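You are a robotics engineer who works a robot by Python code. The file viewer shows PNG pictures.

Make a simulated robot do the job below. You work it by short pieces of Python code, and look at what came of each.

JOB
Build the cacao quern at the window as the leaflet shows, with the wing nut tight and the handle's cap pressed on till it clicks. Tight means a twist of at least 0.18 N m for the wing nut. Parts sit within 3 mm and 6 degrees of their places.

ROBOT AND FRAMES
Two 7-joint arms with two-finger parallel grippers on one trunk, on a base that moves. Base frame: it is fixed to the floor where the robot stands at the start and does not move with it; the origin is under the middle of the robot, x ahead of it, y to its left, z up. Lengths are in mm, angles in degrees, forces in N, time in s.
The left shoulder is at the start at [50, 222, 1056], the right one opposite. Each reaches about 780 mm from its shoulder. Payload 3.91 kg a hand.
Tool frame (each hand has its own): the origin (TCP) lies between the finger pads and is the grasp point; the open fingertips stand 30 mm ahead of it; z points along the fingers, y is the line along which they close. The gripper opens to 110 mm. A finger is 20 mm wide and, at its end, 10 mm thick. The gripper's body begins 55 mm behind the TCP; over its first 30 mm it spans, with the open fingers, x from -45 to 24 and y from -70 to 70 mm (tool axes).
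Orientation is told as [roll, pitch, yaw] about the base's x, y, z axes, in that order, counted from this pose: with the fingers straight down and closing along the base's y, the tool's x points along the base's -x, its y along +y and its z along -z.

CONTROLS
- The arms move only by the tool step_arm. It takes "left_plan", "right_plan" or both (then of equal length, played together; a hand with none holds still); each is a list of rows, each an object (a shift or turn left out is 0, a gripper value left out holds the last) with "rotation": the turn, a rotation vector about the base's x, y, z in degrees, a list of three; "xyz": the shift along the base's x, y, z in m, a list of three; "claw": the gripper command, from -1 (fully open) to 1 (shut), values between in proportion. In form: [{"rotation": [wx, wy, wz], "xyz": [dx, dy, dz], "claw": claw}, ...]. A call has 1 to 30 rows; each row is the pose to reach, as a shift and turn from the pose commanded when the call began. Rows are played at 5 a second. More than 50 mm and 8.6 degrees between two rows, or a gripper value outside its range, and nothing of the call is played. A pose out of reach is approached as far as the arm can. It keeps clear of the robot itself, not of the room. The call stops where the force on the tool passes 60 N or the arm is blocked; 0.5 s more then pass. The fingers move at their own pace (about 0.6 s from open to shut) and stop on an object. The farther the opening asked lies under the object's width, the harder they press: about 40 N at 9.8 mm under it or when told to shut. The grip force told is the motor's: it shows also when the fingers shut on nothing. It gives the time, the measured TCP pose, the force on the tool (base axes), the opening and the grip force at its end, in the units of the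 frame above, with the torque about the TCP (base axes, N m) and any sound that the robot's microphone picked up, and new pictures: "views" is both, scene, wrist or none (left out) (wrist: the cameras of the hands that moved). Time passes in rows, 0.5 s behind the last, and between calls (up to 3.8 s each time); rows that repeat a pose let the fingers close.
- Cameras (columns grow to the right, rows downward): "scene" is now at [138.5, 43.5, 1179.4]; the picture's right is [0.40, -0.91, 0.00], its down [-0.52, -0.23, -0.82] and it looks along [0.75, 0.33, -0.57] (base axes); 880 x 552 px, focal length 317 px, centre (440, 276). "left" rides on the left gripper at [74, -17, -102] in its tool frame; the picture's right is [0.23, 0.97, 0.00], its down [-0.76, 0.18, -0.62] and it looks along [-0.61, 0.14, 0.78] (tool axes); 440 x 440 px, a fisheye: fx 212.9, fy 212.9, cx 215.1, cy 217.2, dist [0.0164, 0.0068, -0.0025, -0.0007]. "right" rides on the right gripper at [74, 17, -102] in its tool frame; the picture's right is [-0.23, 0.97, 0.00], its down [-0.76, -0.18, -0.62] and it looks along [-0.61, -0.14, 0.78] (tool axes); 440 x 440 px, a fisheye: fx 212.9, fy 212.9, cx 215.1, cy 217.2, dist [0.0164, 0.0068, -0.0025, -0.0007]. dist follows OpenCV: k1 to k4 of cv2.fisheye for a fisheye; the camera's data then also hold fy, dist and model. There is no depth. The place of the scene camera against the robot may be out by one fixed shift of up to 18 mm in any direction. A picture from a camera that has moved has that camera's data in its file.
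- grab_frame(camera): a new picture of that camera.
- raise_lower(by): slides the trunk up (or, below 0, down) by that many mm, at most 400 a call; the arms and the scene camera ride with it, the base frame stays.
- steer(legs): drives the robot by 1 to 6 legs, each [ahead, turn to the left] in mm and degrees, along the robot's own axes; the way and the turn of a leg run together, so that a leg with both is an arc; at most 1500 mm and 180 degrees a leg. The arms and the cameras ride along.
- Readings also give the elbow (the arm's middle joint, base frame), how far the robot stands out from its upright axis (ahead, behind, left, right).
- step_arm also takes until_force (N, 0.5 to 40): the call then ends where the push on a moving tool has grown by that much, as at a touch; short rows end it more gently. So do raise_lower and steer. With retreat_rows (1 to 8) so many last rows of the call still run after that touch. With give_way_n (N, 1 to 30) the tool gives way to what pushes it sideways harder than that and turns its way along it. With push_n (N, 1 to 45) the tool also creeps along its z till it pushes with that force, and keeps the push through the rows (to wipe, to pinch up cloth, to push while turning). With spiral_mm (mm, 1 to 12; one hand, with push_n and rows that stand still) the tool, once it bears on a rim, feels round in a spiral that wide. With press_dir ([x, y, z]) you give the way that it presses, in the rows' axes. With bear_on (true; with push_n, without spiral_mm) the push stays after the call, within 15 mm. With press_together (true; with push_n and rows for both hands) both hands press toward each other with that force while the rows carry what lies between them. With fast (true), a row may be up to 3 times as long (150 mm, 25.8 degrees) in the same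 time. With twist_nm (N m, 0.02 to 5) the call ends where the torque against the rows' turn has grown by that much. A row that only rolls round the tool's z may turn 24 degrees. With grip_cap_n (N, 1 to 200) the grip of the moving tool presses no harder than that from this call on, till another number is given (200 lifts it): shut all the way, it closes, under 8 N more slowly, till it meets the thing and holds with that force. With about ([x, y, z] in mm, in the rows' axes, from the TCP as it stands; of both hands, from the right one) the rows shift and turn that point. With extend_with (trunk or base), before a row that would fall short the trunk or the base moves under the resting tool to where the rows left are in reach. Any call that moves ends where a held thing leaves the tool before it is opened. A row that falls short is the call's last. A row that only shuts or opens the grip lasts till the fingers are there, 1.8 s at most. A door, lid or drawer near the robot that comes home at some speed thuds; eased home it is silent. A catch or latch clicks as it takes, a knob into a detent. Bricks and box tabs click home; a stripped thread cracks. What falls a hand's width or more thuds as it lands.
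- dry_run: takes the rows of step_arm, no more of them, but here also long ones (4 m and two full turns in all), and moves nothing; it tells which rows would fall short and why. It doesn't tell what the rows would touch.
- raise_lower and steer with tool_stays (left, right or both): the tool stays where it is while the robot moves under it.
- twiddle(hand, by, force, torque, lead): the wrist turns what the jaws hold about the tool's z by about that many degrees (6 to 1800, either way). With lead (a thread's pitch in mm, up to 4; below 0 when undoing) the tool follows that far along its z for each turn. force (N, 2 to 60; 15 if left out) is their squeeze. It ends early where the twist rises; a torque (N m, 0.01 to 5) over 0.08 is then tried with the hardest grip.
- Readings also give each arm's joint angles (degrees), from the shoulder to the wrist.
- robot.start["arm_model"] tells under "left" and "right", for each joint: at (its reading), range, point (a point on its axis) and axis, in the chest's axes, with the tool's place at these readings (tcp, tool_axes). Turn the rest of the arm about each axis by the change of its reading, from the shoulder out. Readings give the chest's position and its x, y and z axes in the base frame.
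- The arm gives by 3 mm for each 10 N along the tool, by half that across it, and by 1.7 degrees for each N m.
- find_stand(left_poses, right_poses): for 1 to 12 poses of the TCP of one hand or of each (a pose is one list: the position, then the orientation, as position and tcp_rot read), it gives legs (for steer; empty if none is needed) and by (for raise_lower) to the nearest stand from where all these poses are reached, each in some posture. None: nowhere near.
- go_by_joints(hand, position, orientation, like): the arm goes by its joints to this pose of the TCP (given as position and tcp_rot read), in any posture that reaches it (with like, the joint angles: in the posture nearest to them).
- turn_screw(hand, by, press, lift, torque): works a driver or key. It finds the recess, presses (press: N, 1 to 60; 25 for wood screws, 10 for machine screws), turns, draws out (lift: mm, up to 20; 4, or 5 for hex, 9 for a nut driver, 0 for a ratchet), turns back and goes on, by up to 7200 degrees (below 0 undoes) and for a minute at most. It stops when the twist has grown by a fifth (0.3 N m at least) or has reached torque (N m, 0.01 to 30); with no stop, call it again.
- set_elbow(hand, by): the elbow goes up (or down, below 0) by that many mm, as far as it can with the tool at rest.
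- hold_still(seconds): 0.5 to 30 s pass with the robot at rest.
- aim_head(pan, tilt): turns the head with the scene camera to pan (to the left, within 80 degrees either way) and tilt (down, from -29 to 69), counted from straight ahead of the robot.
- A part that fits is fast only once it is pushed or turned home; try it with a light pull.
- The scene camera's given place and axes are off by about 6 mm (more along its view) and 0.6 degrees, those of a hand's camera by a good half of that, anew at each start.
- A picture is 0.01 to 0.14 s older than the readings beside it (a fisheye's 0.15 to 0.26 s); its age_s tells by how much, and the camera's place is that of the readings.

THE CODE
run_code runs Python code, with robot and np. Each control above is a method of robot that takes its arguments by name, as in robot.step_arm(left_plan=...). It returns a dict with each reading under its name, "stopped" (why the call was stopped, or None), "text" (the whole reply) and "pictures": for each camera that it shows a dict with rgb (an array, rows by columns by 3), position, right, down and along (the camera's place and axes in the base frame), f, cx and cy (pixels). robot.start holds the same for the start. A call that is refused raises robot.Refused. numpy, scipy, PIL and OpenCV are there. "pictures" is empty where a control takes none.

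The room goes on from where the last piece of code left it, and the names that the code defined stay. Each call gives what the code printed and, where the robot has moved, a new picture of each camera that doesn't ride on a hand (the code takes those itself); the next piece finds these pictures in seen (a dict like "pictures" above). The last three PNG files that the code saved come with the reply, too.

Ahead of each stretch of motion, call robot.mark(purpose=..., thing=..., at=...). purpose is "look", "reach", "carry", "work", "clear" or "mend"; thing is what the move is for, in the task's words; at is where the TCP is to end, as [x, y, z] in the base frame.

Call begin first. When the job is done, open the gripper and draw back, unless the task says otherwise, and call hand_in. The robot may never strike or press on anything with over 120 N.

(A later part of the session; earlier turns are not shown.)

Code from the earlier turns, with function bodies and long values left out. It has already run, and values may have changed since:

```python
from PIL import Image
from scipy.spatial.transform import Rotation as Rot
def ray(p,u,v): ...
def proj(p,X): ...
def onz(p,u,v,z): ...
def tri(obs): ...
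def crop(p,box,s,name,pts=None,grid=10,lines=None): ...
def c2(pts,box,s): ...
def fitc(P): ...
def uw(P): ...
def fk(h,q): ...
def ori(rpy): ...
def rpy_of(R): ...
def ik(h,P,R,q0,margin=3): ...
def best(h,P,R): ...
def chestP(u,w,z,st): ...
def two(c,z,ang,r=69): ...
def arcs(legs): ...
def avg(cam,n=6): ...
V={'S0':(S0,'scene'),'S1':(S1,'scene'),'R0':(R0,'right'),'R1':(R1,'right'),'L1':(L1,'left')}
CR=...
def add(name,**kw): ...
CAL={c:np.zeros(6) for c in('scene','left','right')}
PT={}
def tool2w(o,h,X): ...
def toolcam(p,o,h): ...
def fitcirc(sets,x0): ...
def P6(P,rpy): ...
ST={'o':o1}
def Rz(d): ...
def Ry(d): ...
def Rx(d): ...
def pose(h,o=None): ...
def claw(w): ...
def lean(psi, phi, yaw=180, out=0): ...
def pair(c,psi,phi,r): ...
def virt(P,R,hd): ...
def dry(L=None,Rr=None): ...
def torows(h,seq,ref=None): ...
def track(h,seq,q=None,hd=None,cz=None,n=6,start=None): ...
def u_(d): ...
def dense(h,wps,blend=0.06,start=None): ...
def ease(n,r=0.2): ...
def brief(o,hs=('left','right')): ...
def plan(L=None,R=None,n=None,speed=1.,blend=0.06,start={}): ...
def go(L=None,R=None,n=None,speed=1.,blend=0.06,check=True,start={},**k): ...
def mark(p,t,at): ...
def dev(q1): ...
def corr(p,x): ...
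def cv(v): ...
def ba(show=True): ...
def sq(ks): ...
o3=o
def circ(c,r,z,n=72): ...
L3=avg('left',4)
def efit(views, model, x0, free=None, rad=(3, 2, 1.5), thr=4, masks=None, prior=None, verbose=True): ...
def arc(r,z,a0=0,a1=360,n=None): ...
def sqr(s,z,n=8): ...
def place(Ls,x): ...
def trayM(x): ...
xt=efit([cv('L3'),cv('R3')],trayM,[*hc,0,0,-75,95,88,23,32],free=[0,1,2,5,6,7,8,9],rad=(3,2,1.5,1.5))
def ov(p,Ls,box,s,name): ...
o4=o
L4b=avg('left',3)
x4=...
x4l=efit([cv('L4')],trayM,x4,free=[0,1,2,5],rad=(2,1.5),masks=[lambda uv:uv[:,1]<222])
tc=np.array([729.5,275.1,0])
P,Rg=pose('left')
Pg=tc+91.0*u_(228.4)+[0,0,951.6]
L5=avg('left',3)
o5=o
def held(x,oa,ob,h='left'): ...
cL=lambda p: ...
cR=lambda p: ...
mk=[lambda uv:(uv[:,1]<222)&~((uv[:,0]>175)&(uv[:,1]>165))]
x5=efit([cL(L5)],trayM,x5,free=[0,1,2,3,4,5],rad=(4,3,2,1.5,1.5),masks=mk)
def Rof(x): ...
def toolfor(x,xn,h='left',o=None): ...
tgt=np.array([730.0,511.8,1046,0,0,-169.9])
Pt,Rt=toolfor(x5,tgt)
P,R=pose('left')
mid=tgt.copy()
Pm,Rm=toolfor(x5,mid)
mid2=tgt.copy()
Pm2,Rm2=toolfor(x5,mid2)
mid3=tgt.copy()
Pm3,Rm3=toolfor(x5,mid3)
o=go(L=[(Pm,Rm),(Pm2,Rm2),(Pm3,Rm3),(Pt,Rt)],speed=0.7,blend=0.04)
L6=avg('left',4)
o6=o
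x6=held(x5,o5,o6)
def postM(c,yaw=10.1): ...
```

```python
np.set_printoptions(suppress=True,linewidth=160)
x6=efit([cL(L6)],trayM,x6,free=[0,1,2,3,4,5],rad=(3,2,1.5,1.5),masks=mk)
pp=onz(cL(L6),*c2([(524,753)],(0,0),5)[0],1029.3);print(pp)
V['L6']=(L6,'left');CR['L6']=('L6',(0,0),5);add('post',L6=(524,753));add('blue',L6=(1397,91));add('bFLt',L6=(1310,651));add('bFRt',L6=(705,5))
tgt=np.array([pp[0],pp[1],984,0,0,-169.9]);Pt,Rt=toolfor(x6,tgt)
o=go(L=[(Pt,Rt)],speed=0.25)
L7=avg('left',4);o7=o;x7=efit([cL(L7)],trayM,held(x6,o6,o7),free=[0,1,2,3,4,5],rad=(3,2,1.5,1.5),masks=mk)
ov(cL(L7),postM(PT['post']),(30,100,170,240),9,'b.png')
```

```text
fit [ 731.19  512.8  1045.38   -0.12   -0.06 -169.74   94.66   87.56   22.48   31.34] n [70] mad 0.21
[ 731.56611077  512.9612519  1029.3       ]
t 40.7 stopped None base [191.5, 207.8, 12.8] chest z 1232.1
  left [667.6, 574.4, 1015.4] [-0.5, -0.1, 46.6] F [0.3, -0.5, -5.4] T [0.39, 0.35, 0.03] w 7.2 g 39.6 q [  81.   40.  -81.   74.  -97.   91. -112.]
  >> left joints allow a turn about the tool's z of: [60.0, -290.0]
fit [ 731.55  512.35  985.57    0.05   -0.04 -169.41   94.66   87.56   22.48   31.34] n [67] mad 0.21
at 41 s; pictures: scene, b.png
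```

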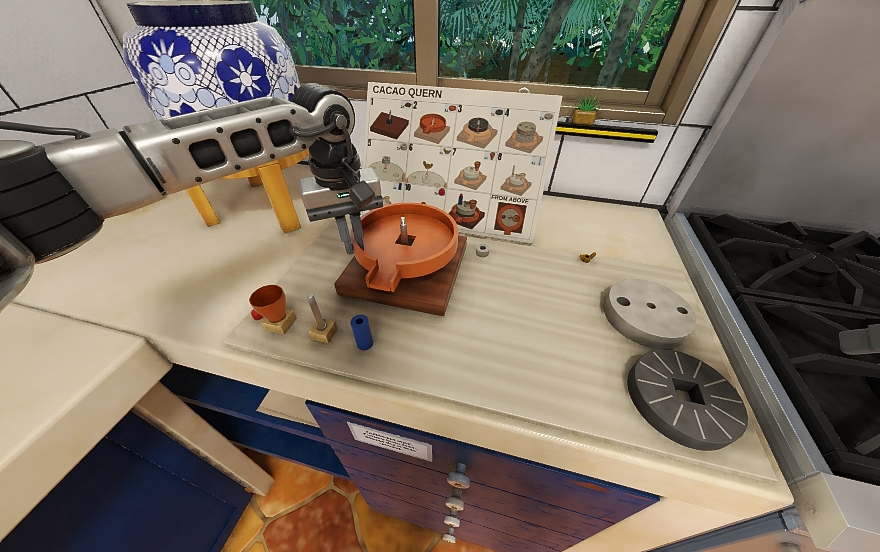

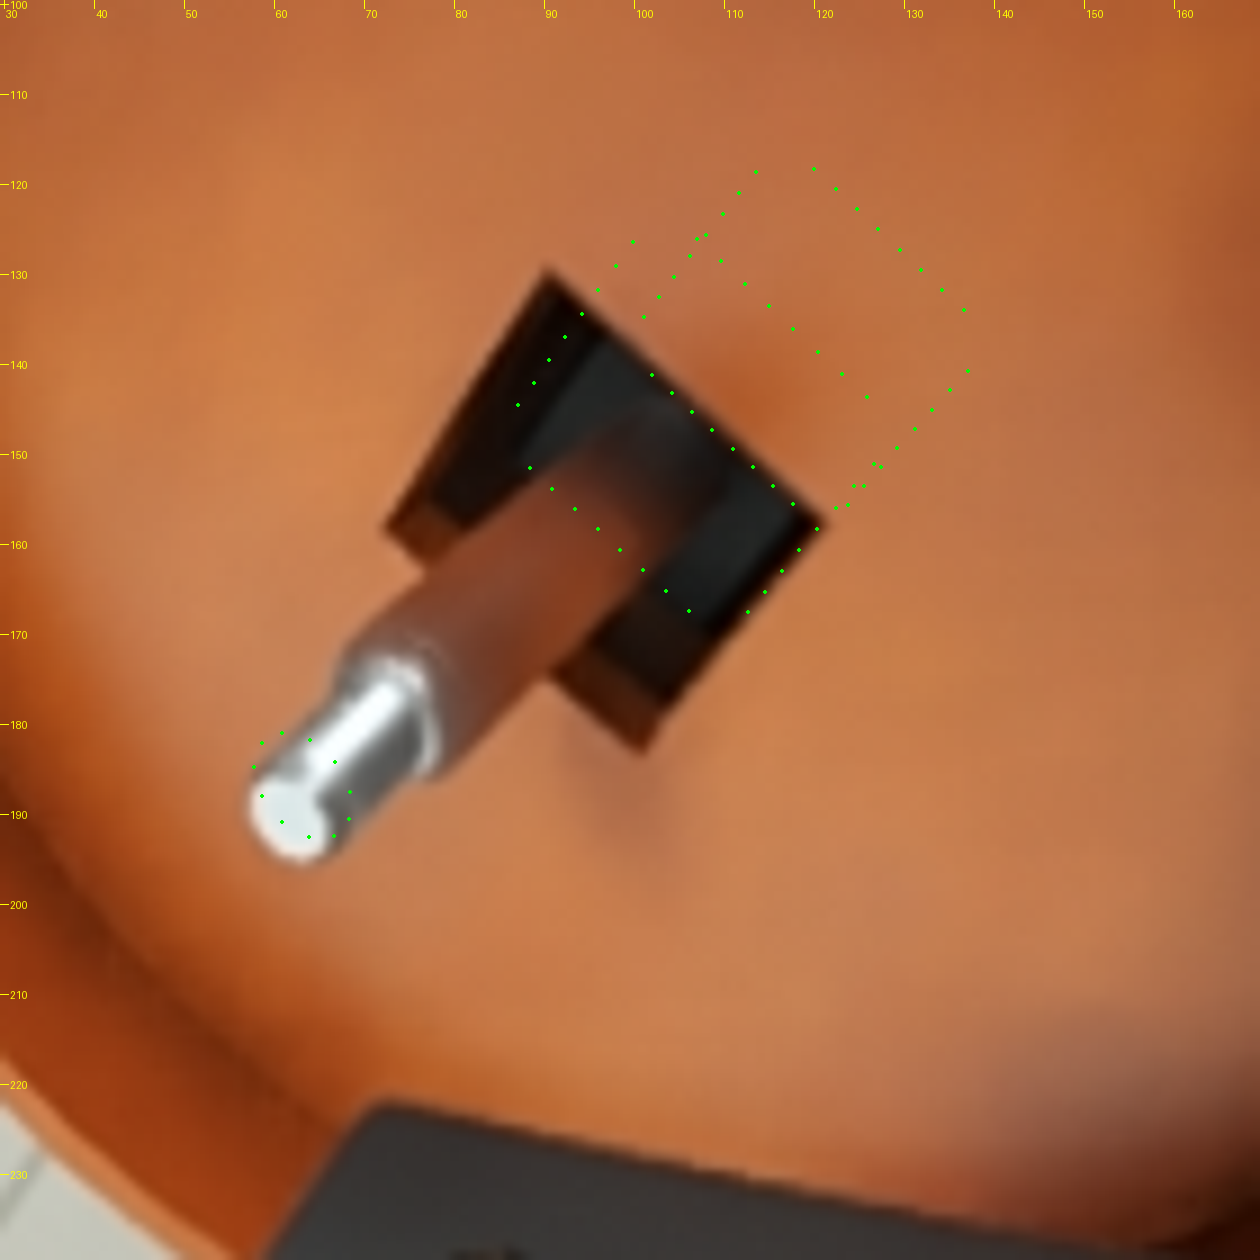

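```python
for pic,oo in((L3,o3),(L4b,o4),(L5,o5),(L6,o6),(L7,o7)): print(toolcam(pic,oo,'left')['position'].round(1))
print(onz(cL(L7),*c2([(290,820)],(30,100),9)[0],1029.3),onz(cL(L7),*c2([(290,820)],(30,100),9)[0],1031.3))
def rel(h,d,n,rot=None,w=None):
    rows=[]
    for t in np.linspace(0,1,n+1)[1:]:
        r={'xyz':[float(x) for x in np.array(d)*t/1000]}
        if rot is not None: r['rotation']=[float(x) for x in np.array(rot)*t]
        if w is not None: r['claw']=claw(w)
        rows.append(r)
    return rows
def run(hs=None,**k):
    o=robot.step_arm(**k);ST['o']=o;brief(o,hs or [h for h in('left','right') if h+'_plan' in k]);return o
o=run(left_plan=rel('left',[0.2,0.4,-44],11,rot=[0,0,-0.4]),until_force=8)
```

```text
[  73.2  -16.6 -102.1]
[  73.7  -17.9 -102. ]
[  73.6  -16.6 -102.3]
[  73.3  -15.5 -100.7]
[  73.4  -15.7 -103.7]
[ 733.77759563  512.77137844 1029.3       ] [ 731.45005815  512.78236132 1031.3       ]
t 42.0 stopped stopped in row 4 (left hand): the force on the tool changed by as much as was asked; the commanded pose now lies on the row's line, as far along as the tool got base [191.5, 207.7, 12.8] chest z 1233.7
  left [666.1, 576.7, 1009.5] [-0.6, 0.2, 46.0] F [-2.3, -0.9, -4.0] T [0.28, 0.32, -0.1] w 7.2 g 39.9 q [  81.   40.  -81.   74.  -97.   90. -113.]
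  >> left joints allow a turn about the tool's z of: [60.0, -290.0]
  >> stopped in row 4 (left hand): the force on the tool changed by as much as was asked; the commanded pose now lies on the row's line, as far along as the tool got
at 42 s; pictures: scene
```

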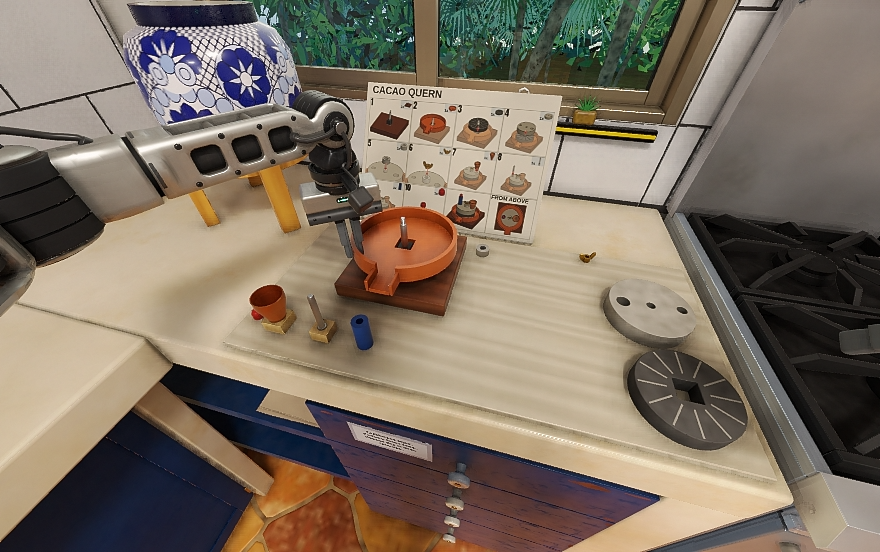

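```python
L8=avg('left',4);o8=o;x8=efit([cL(L8)],trayM,held(x7,o7,o8),free=[0,1,2,3,4,5],rad=(3,2,1.5,1.5),masks=mk)
print(toolcam(L8,o8,'left')['position'])
im=dict(L8);im['rgb']=(255*(L8['rgb']/255.)**0.55).astype(np.uint8)
crop(im,(40,115,140,215),12,'b.png')
```

```text
fit [ 730.15  512.41  977.11   -0.66    0.17 -170.77   94.66   87.56   22.48   31.34] n [67] mad 0.21
[  73.05309894  -17.18468461 -100.77118313]
at 42 s; pictures: b.png
```

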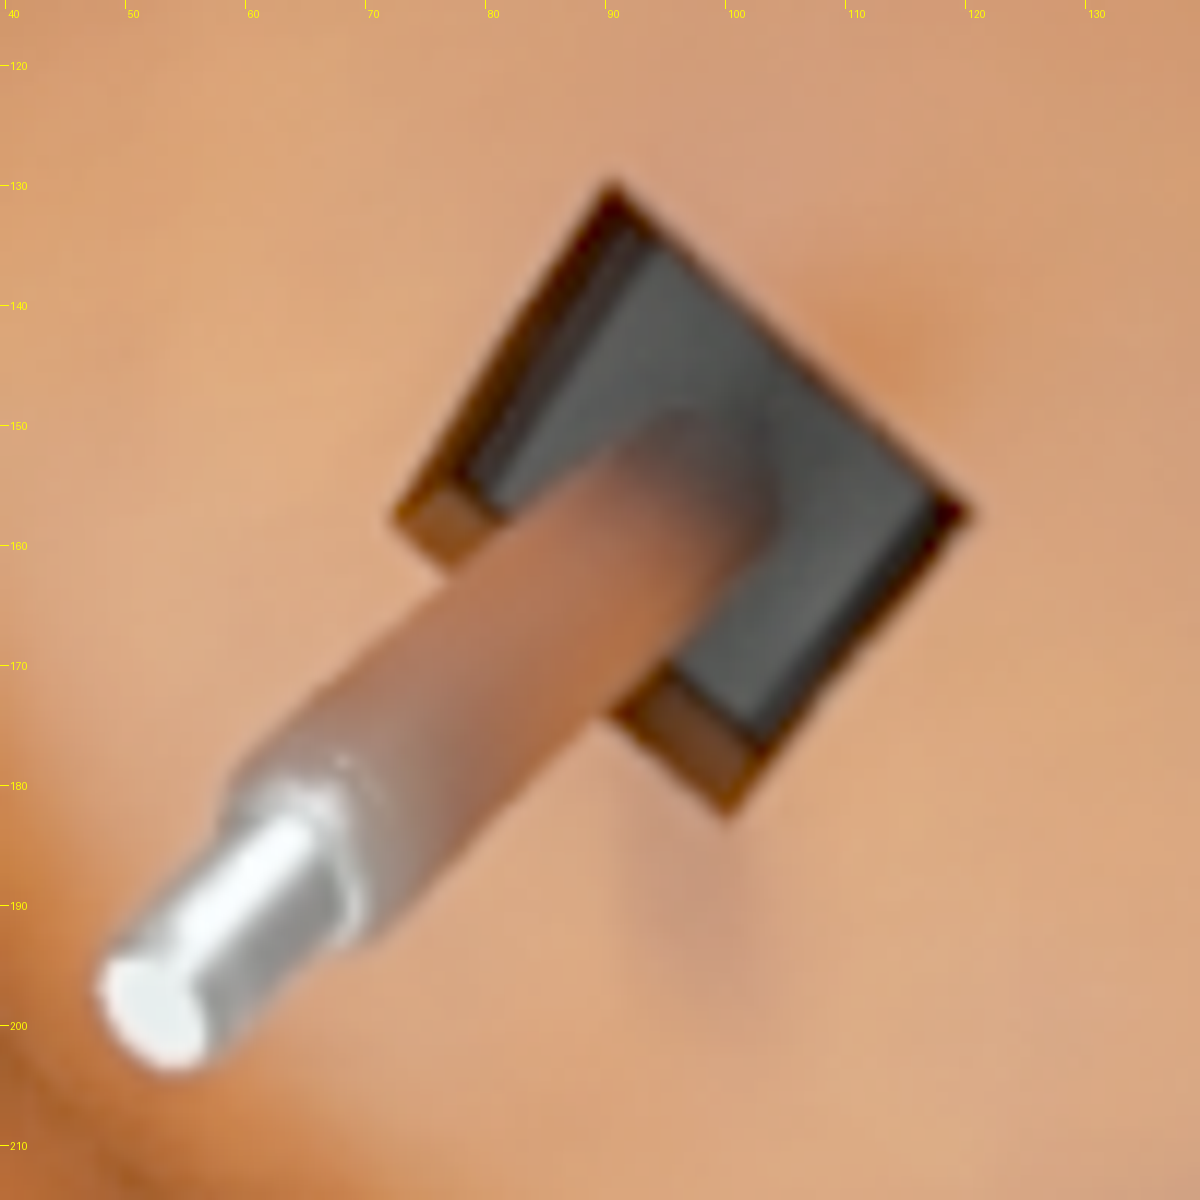

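```python
rows=[{'xyz':[-0.0013,-0.0003,-0.0005],'rotation':[0,0,0.3]}]+[{'xyz':[-0.0013,-0.0003,-0.0035*i],'rotation':[0,0,0.3]} for i in range(1,12)]
o=run(left_plan=rows,until_force=12)
```

```text
t 44.8 stopped stopped in row 11 (left hand): the force on the tool changed by as much as was asked; the commanded pose now lies on the row's line, as far along as the tool got base [191.6, 207.7, 12.8] chest z 1233.7
  left [666.1, 575.2, 982.6] [-0.4, -0.1, 46.2] F [-2.9, -0.5, -3.0] T [0.33, 0.32, -0.14] w 7.3 g 40.3 q [  78.   40.  -82.   74.  -99.   88. -113.]
  >> left joints allow a turn about the tool's z of: [60.0, -290.0]
  >> stopped in row 11 (left hand): the force on the tool changed by as much as was asked; the commanded pose now lies on the row's line, as far along as the tool got
at 45 s; pictures: scene
```

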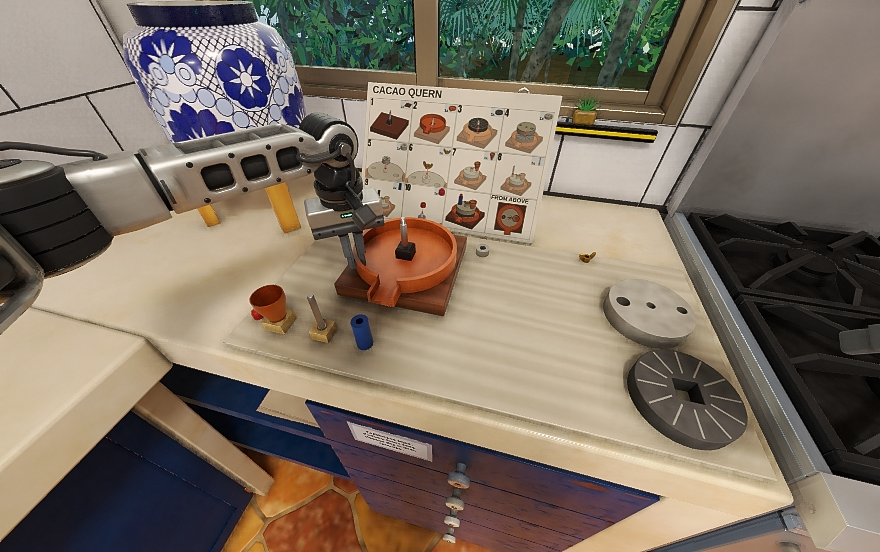

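```python
o=run(left_plan=rel('left',[-0.5,0,-6],5),until_force=12)
L9=avg('left',4);o9=o;x9=efit([cL(L9)],trayM,held(x8,o8,o9),free=[0,1,2,3,4,5],rad=(3,2,1.5,1.5),masks=mk)
im=dict(L9);im['rgb']=(255*(L9['rgb']/255.)**0.7).astype(np.uint8)
crop(im,(0,0,330,260),5,'b.png',pts=proj(cL(L9),[PT[k] for k in PT]))
```

```text
t 46.0 stopped None base [191.5, 207.8, 12.8] chest z 1233.6
  left [666.0, 575.1, 982.6] [-0.4, -0.1, 46.3] F [-1.4, 2.1, 5.9] T [0.35, 0.42, -0.14] w 7.3 g 39.7 q [  78.   39.  -82.   73.  -99.   88. -113.]
  >> left joints allow a turn about the tool's z of: [60.0, -290.0]
fit [ 729.5   512.47  951.34   -0.5     0.18 -171.01   94.66   87.56   22.48   31.34] n [60] mad 0.24
at 46 s; pictures: scene, b.png
```

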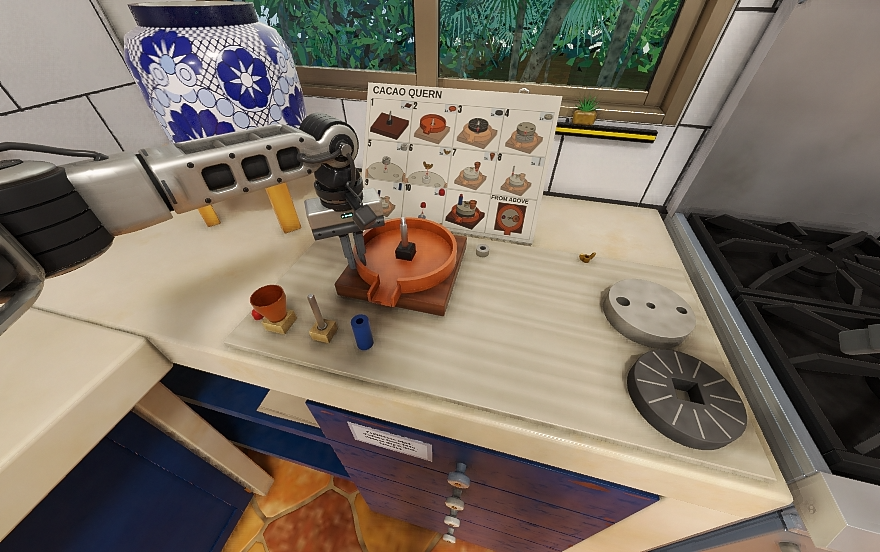

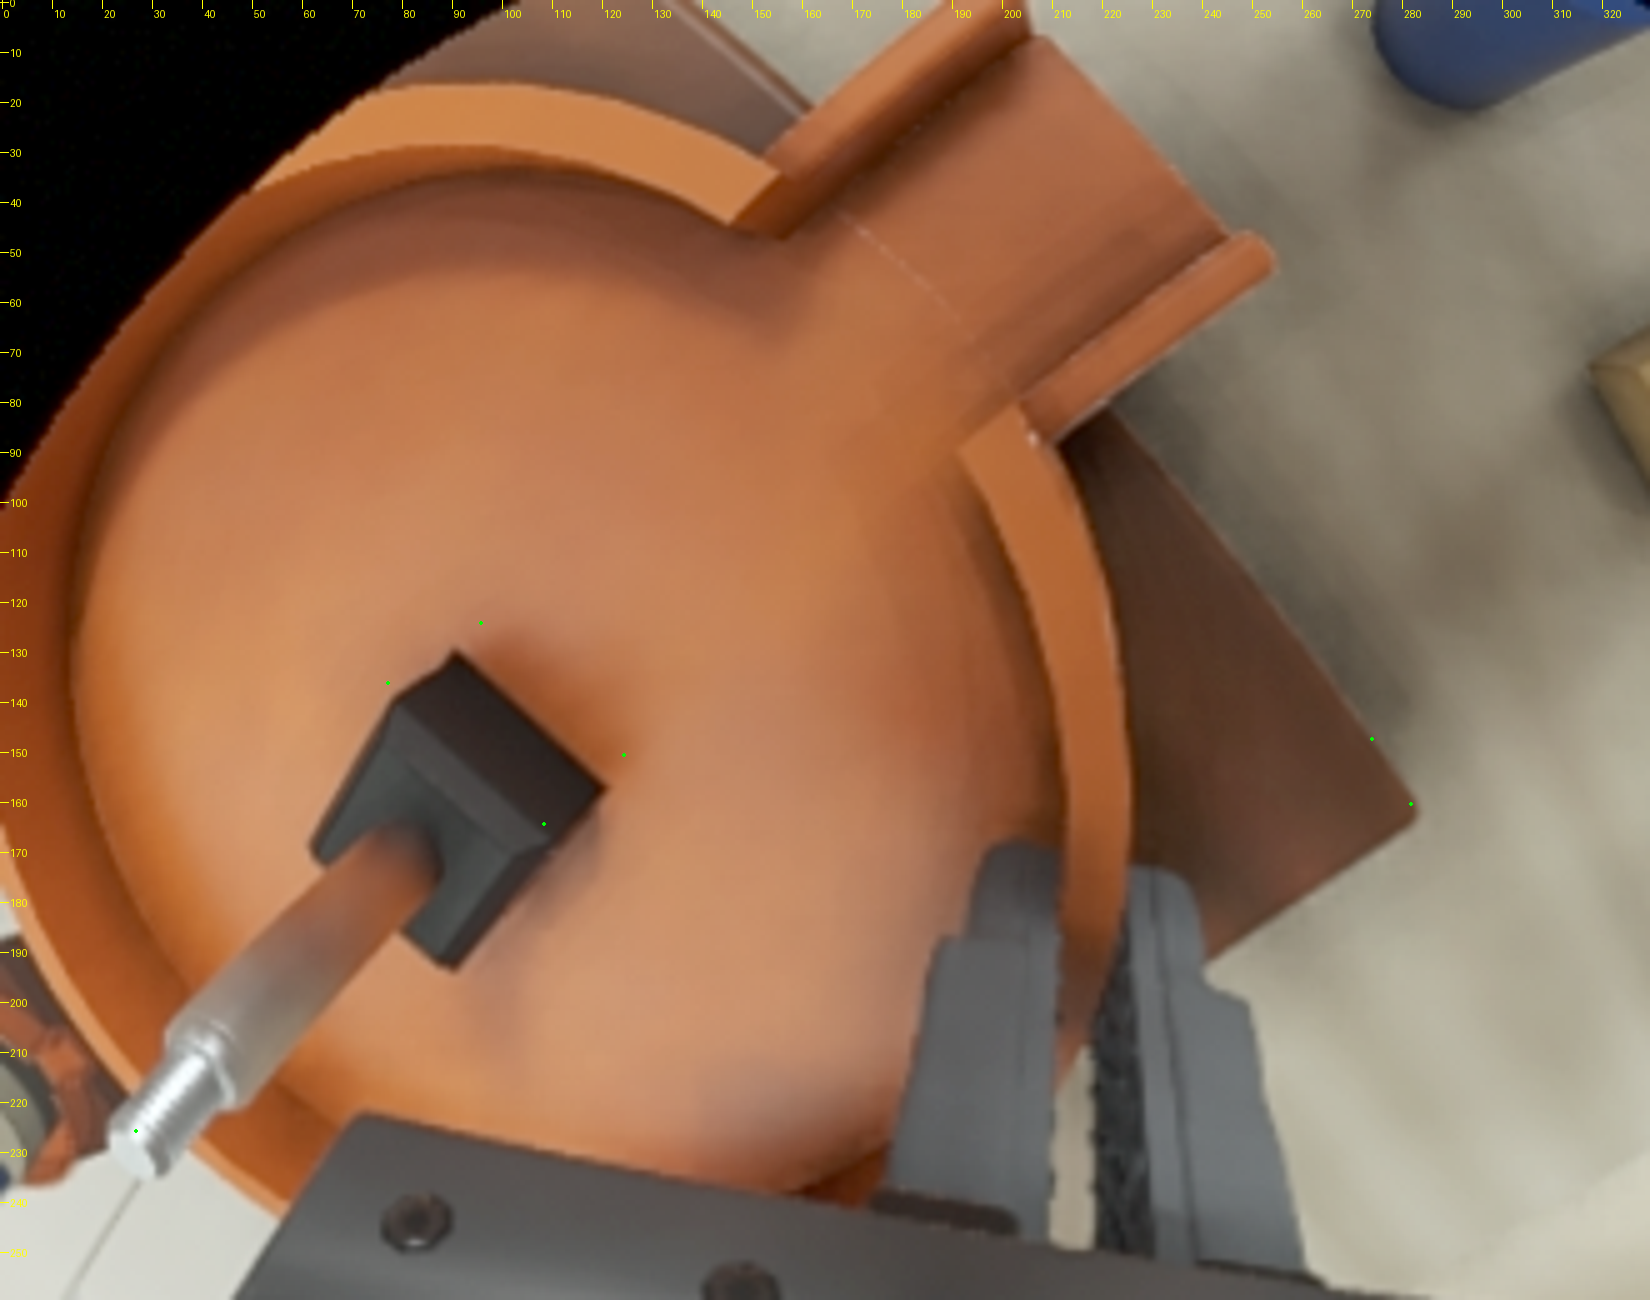

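```python
o=ST['o']
def blackM(x): return place([arc(x[6],0)]+sqr(x[7],0),x)
kc=np.mean([PT[k] for k in('kFL','kFR','kBR','kBL')],0);print(kc)
S9=avg('scene');S9['hd']=12.8;R9=avg('right',4)
cS=lambda p:corr(p,CAL['scene'])
xk=efit([cS(S9),cR(R9),cv('L4'),cv('R1')],blackM,[*kc,0,0,10,64.5,32],free=[0,1,2,5,6,7],rad=(2,1.5,1.2),masks=[None,lambda uv:~((uv[:,0]>135)&(uv[:,0]<182)&(uv[:,1]>180)),None,None])
def greyM(x): return place([arc(x[6],0),arc(x[7],0,n=16),arc(x[8],0,n=20)+[-x[9],0,0],arc(x[10],0,n=16)+[x[11],0,0]],x)
xg=efit([cS(S9),cR(R9),cv('R1')],greyM,[*PT['gC'],0,0,-78,64.5,7,11,43,8,47],free=[0,1,2,5,6,7,8,9,10,11],rad=(2,1.5,1.2),masks=[None,None,lambda uv:uv[:,0]>145])
ov(cR(R9),blackM(xk)+greyM(xg),(90,55,220,240),7,'a.png');ov(cS(S9),blackM(xk)+greyM(xg),(590,265,770,460),7,'b.png')
upL=(pose('left')[0]+[0,0,90],pose('left')[1]);midL=(np.array([620,420,1110.]),lean(12.8,15,100));rdyL=(np.array([620,300,1100.]),lean(12.8,25,170))
for hd,psi,phi in [(12.8,-20,35),(12.8,-35,35),(12.8,0,30),(0,0,30),(0,-20,30),(-10,9,30),(-10,-10,30)]:
  for nm,c in(('black',(651.8,45.5,920)),('grey',(793.6,87.4,922))):
    seq={'left':[upL,midL,rdyL],'right':[pose('right')]*3}
    for dz in(110,0):
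        pp=pair(np.array(c)+[0,0,dz],psi,phi,100)
        for h in pp: seq[h].append(virt(*pp[h],hd))
    print(nm,hd,psi,phi,dry(seq['left'],seq['right'])[:150])
```

```text
[651.41254843  45.57174363 936.77615266]
fit [651.72  45.48 936.63   0.     0.    10.16  64.47  31.55] n [109, 42, 32, 104] mad 0.2
fit [793.81  87.59 940.76   0.     0.   -77.9   64.37   6.38  10.32  42.84   7.62  46.91] n [139, 114, 74] mad 0.19
black 12.8 -20 35 right hand would fall short: row 4, 5 (row 4: joint 4 at its end (1 is at the shoulder); short by 17.0 mm and 7.0 degrees; another posture of the arm 
grey 12.8 -20 35 every row is in reach
black 12.8 -35 35 right hand would fall short: row 4, 5 (row 4: joint 4 at its end (1 is at the shoulder); short by 39.0 mm and 21.0 degrees; another posture of the arm
grey 12.8 -35 35 left hand would fall short: row 5 (row 5: joint 2 at its end (1 is at the shoulder); short by 98.0 mm and 0.0 degrees; no clear posture reaches the la
black 12.8 0 30 every row is in reach
grey 12.8 0 30 every row is in reach
black 0 0 30 every row is in reach
grey 0 0 30 every row is in reach
black 0 -20 30 every row is in reach
grey 0 -20 30 every row is in reach
black -10 9 30 every row is in reach
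grey -10 9 30 every row is in reach
black -10 -10 30 every row is in reach
grey -10 -10 30 every row is in reach
at 46 s; pictures: scene, a.png, b.png
```

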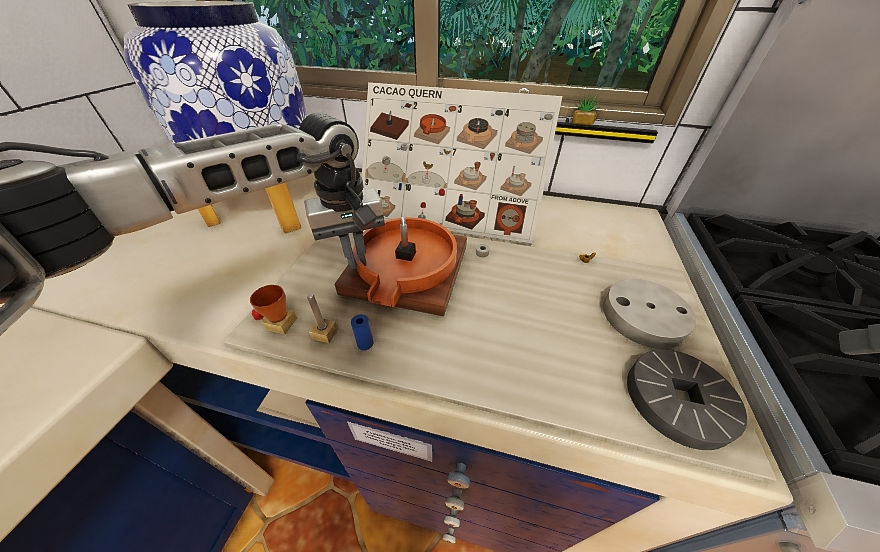

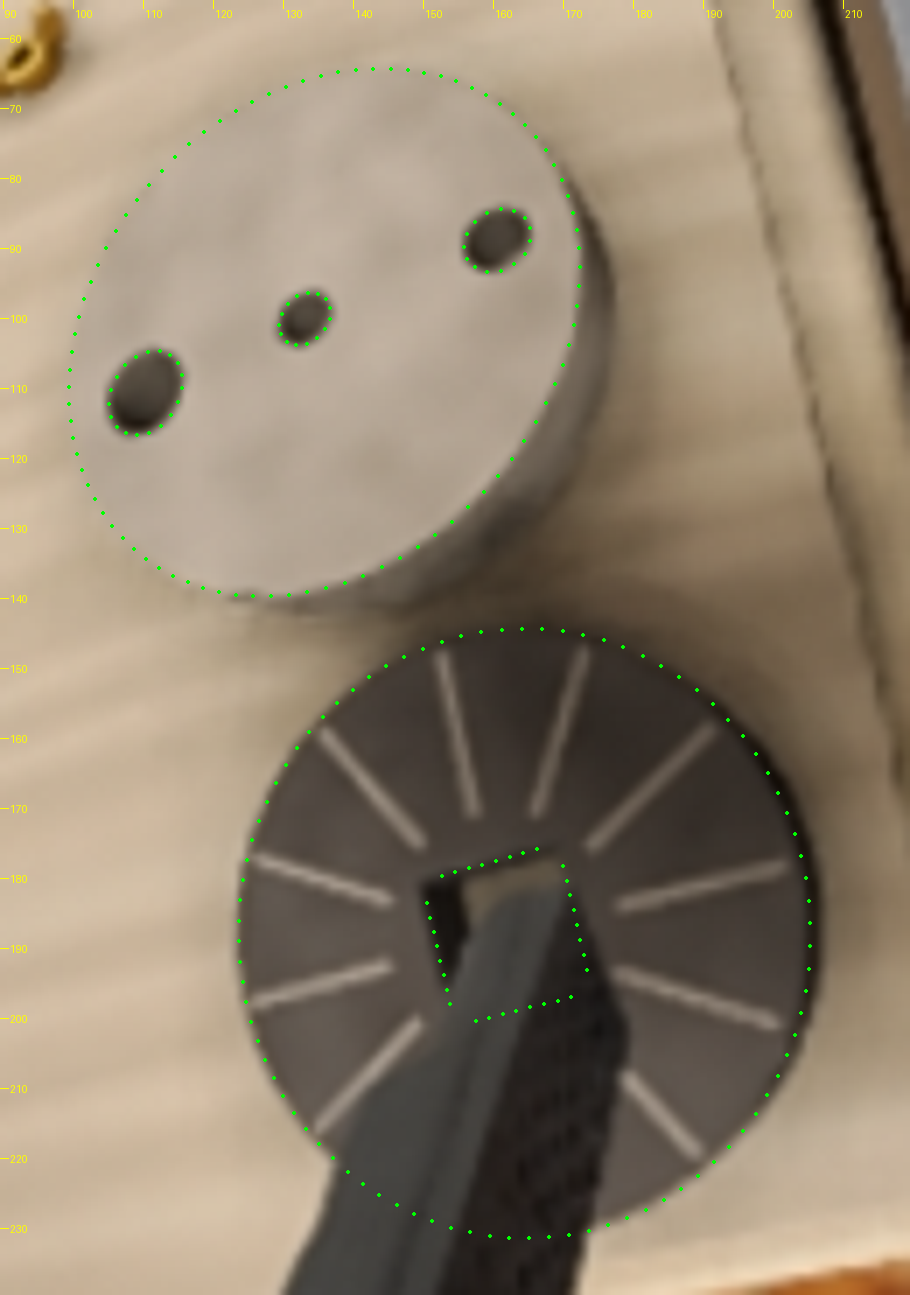

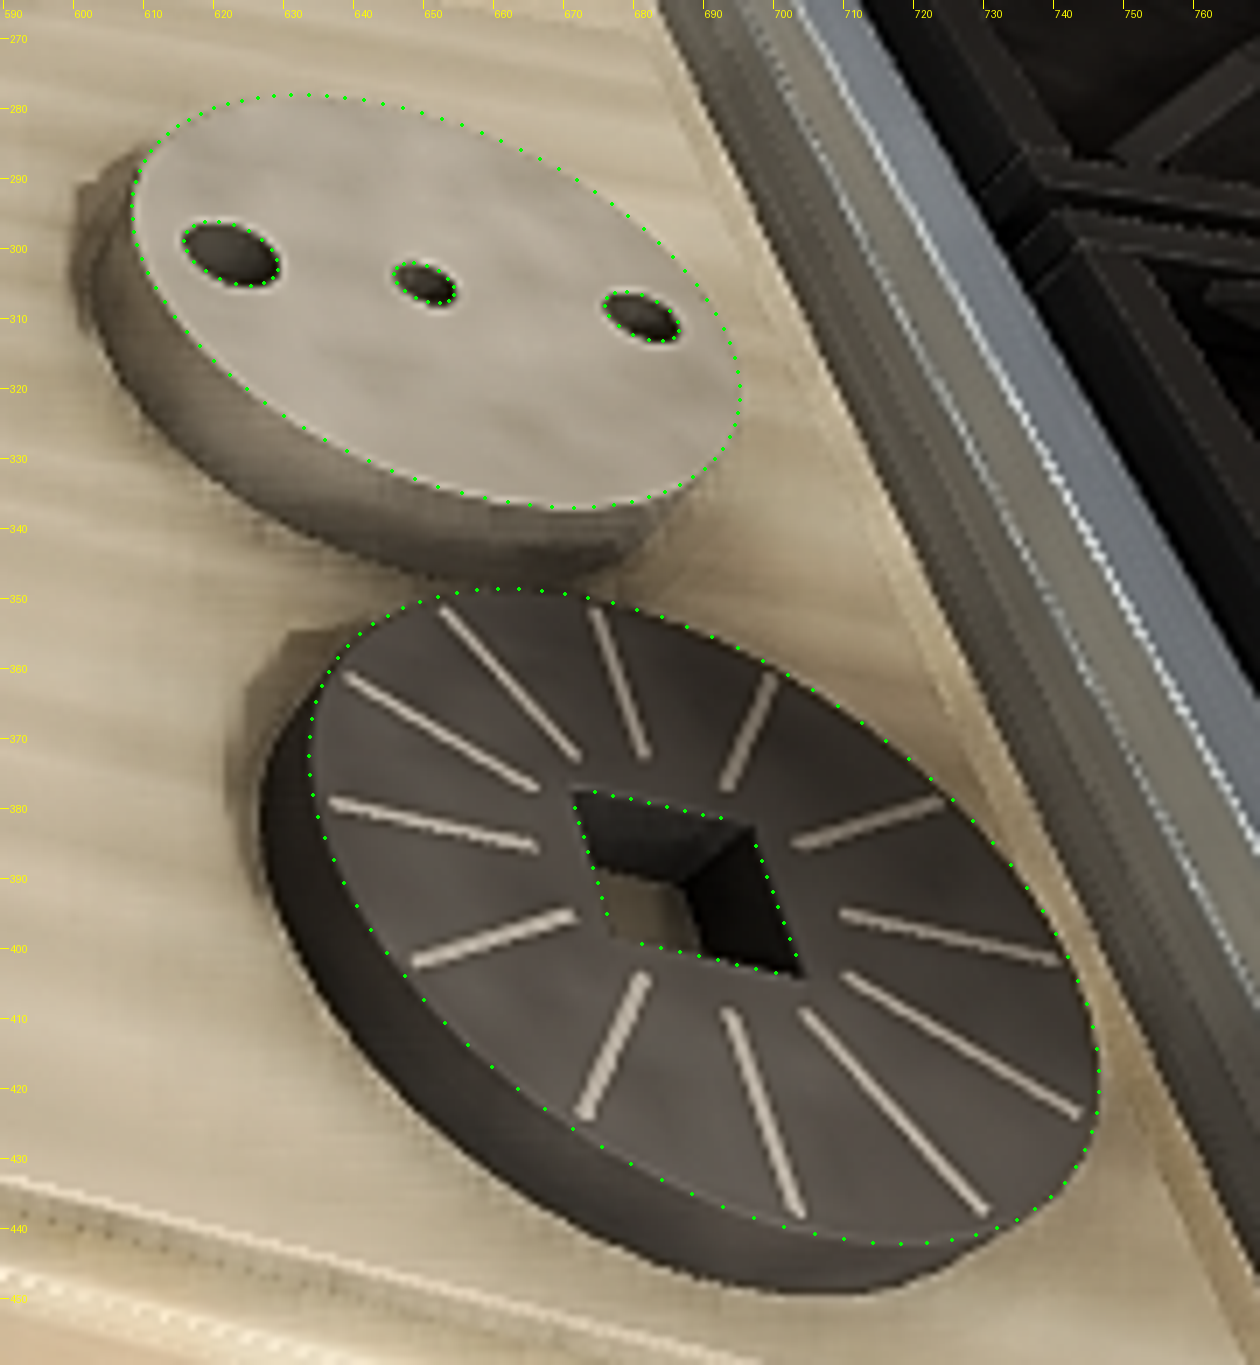

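```python
crop(S9,(640,170,880,552),3,'a.png',grid=20);crop(R9,(170,0,330,260),4,'b.png',grid=20)
for psi,phi in [(0,30),(5,30),(10,30),(0,35),(5,35),(10,35),(5,40)]:
    seq={'left':[upL,midL,rdyL],'right':[pose('right')]*3}
    for c in([651.7,45.5,1020],[651.7,45.5,921],[660,80,1045],[690,280,1050],[730,512,1050],[730,512,958]):
        pp=pair(c,psi,phi,94)
        for h in pp: seq[h].append(pp[h])
    print(psi,phi,dry(seq['left'],seq['right'])[:200])
    if (psi,phi)==(5,35): track('left',seq['left'],n=3);track('right',seq['right'][2:],n=3)
```

```text
0 30 every row is in reach
5 30 every row is in reach
10 30 every row is in reach
0 35 every row is in reach
5 35 every row is in reach
left [ 666.  575. 1073.] [  87.   39.  -79.   74.  -95.   98. -112.] 0.0 elbow [ 392.  662. 1224.]
left [ 620.  420. 1110.] [  87.   33.  -75.  106. -103.   99.  -10.] 0.0 elbow [ 413.  640. 1225.]
left [ 620.  300. 1100.] [  80.   13.  -73.  106. -121.  106.   74.] 0.0 elbow [ 467.  549. 1189.]
left [ 626.  138. 1045.] [  78.  -14.  -87.   87. -137.   96.   89.] 0.0 elbow [ 485.  414. 1177.]
left [626. 138. 946.] [  69.  -13.  -97.   82. -145.   86.   92.] 0.0 elbow [ 472.  412. 1131.]
left [ 635.  172. 1070.] [  81.   -7.  -84.   93. -134.   97.   87.] 0.0 elbow [ 488.  447. 1190.]
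left [ 665.  372. 1075.] [  80.   28.  -79.  109. -130.   87.   71.] 0.0 elbow [ 428.  618. 1190.]
left [ 705.  604. 1075.] [  76.   53.  -71.   93. -116.   68.   33.] 0.0 elbow [ 330.  701. 1193.]
left [705. 604. 983.] [  67.   51.  -75.   90. -124.   57.   36.] 0.0 elbow [ 327.  696. 1160.]
right [ 638.  -49. 1110.] [ 146.   94. -135.  134. -106.   80.   46.] 0.0 elbow [ 366. -283. 1220.]
right [ 643.  -50. 1045.] [ 139.   97. -145.  137. -126.   68.   56.] 0.0 elbow [ 353. -284. 1204.]
right [643. -50. 946.] [ 114.   86. -146.  130. -149.   50.   77.] 0.0 elbow [ 393. -275. 1232.]
right [ 651.  -15. 1070.] [ 130.   85. -133.  137. -122.   68.   66.] 0.0 elbow [ 397. -273. 1250.]
right [ 681.  185. 1075.] [ 115.   35. -118.  120. -116.   70.   99.] 0.0 elbow [ 555.  -95. 1331.]
right [ 721.  417. 1075.] [ 100.   -8. -105.   66. -110.   75.   87.] 0.0 elbow [ 561.  127. 1277.]
right [721. 417. 983.] [  90.  -10. -111.   62. -117.   68.   91.] 0.0 elbow [ 559.  138. 1227.]
10 35 every row is in reach
5 40 every row is in reach
at 46 s; pictures: scene, a.png, b.png
```

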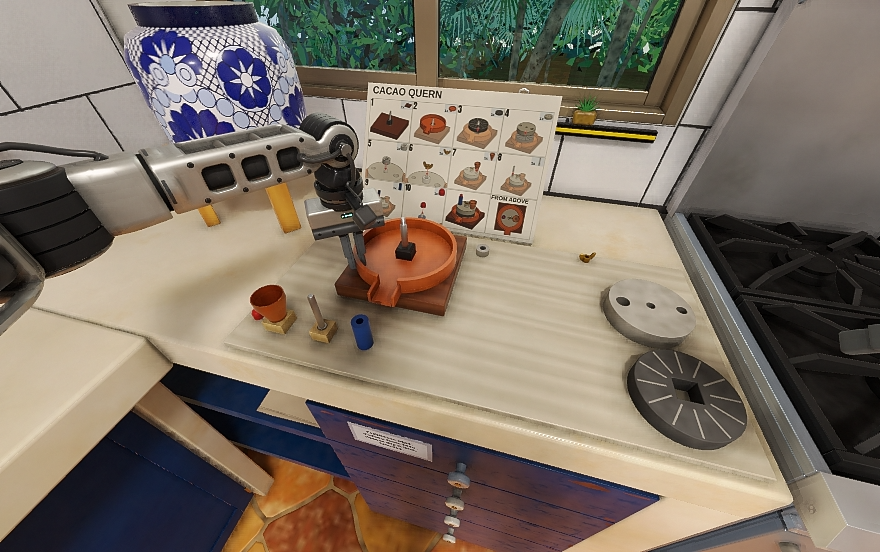

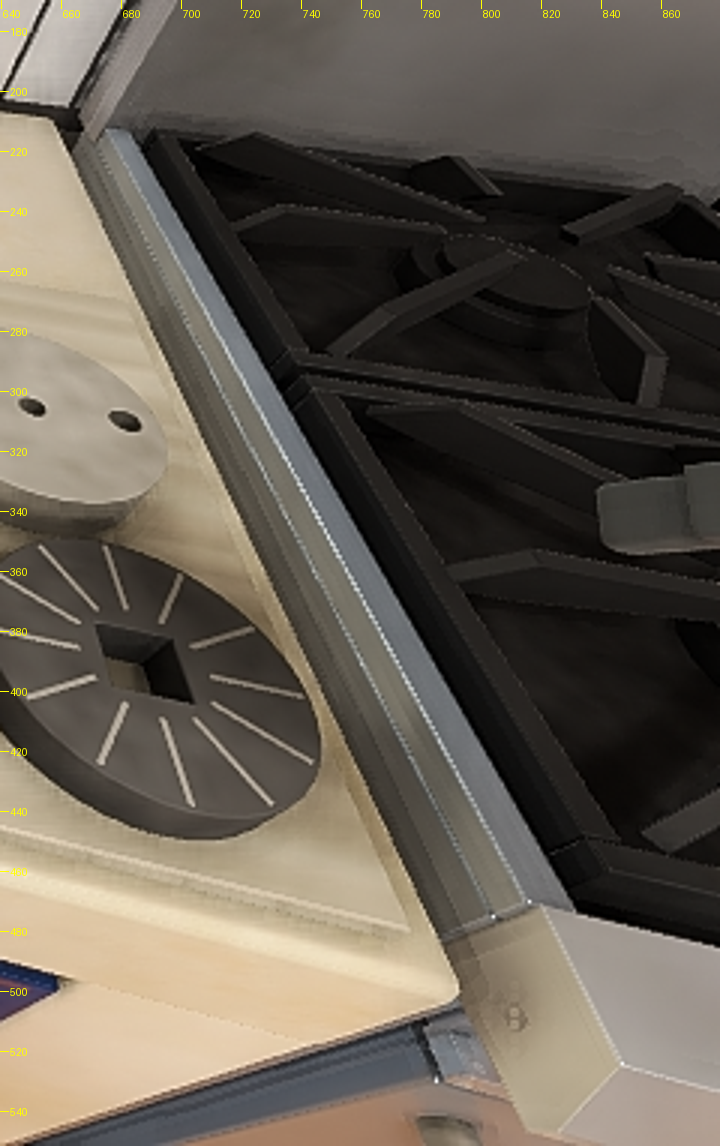

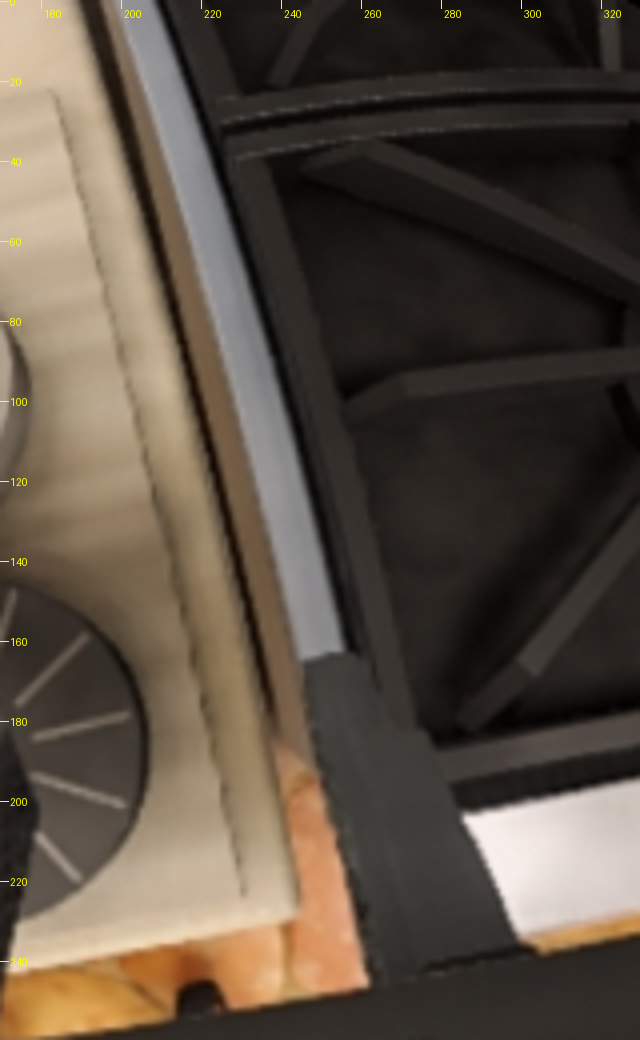

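```python
pS=cS(S9);pR=cR(R9)
n=np.cross(*[ray(pS,*uv) for uv in c2([(108,132),(530,902)],(640,170),3)])
for uv in c2([(122,10),(300,655)],(170,0),4):
    d=ray(pR,*uv);X=pR['position']+d*(n@(pS['position']-pR['position']))/(n@d);print('rail',X.round(),uw(X))
PSI,PHI,WG=5,30,38
rr=64.5+10+WG/2
mark('clear','orange tray',pose('left')[0]+[0,0,70])
P,R=pose('left')
o=run(left_plan=[{'claw':claw(24)},{'claw':claw(24),'xyz':[0,0,0.008]},{'xyz':[0,0,0.03]},{'xyz':[-0.003,-0.005,0.06]}]);ST['w_left']=24
pp=pair([651.7,45.5,975],PSI,PHI,rr+9)
mark('reach','dark lower stone',pair([651.7,45.5,921],PSI,PHI,rr)['left'][0])
o=go(L=[([640,520,1095],lean(12.8,5,65),30),([615,330,1095],lean(12.8,20,140),WG),(pp['left'][0]+[-5,15,30],lean(PSI,PHI,175),WG),(*pp['left'],WG)],R=[(*pp['right'],WG)],blend=0.05)
L10=avg('left',4);R10=avg('right',4);o10=o
a1=ov(cL(L10),blackM(xk)+greyM(xg),(0,0,440,280),3,None);a2=ov(cR(R10),blackM(xk)+greyM(xg),(0,0,440,280),3,None)
Image.fromarray(np.vstack([np.array(a1),np.array(a2)])).save('a.png')
```

```text
rail [1003.  -19.  919.] [ 988. -176.  919.]
rail [682. -75. 922.] [ 662. -181.  922.]
t 48.7 stopped None base [191.6, 207.8, 12.8] chest z 1233.1
  left [663.4, 570.8, 1036.8] [-0.4, -0.1, 46.5] F [-0.5, 0.2, -0.8] T [-0.03, 0.0, 0.01] w 24.7 g 0.1 q [  83.   40.  -80.   76.  -96.   94. -111.]
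  >> left joints allow a turn about the tool's z of: [60.0, -280.0]
t 53.6 stopped None base [191.5, 207.8, 12.8] chest z 1238.5
  left [624.6, 147.4, 1001.1] [0.1, 29.7, -174.9] F [0.1, -0.8, 0.7] T [0.0, -0.02, -0.01] w 38.0 g 0.0 q [  71.  -11.  -87.   86. -138.   93.   86.]
  right [647.2, -57.7, 1000.6] [0.2, 30.1, -174.8] F [0.2, 0.9, -0.6] T [-0.05, 0.0, 0.01] w 37.8 g 0.0 q [ 130.   91. -147.  131. -127.   60.   58.]
  >> left joints allow a turn about the tool's z of: [270.0, -100.0]
  >> right joints allow a turn about the tool's z of: [110.0, -230.0]
at 54 s; pictures: scene, a.png
```

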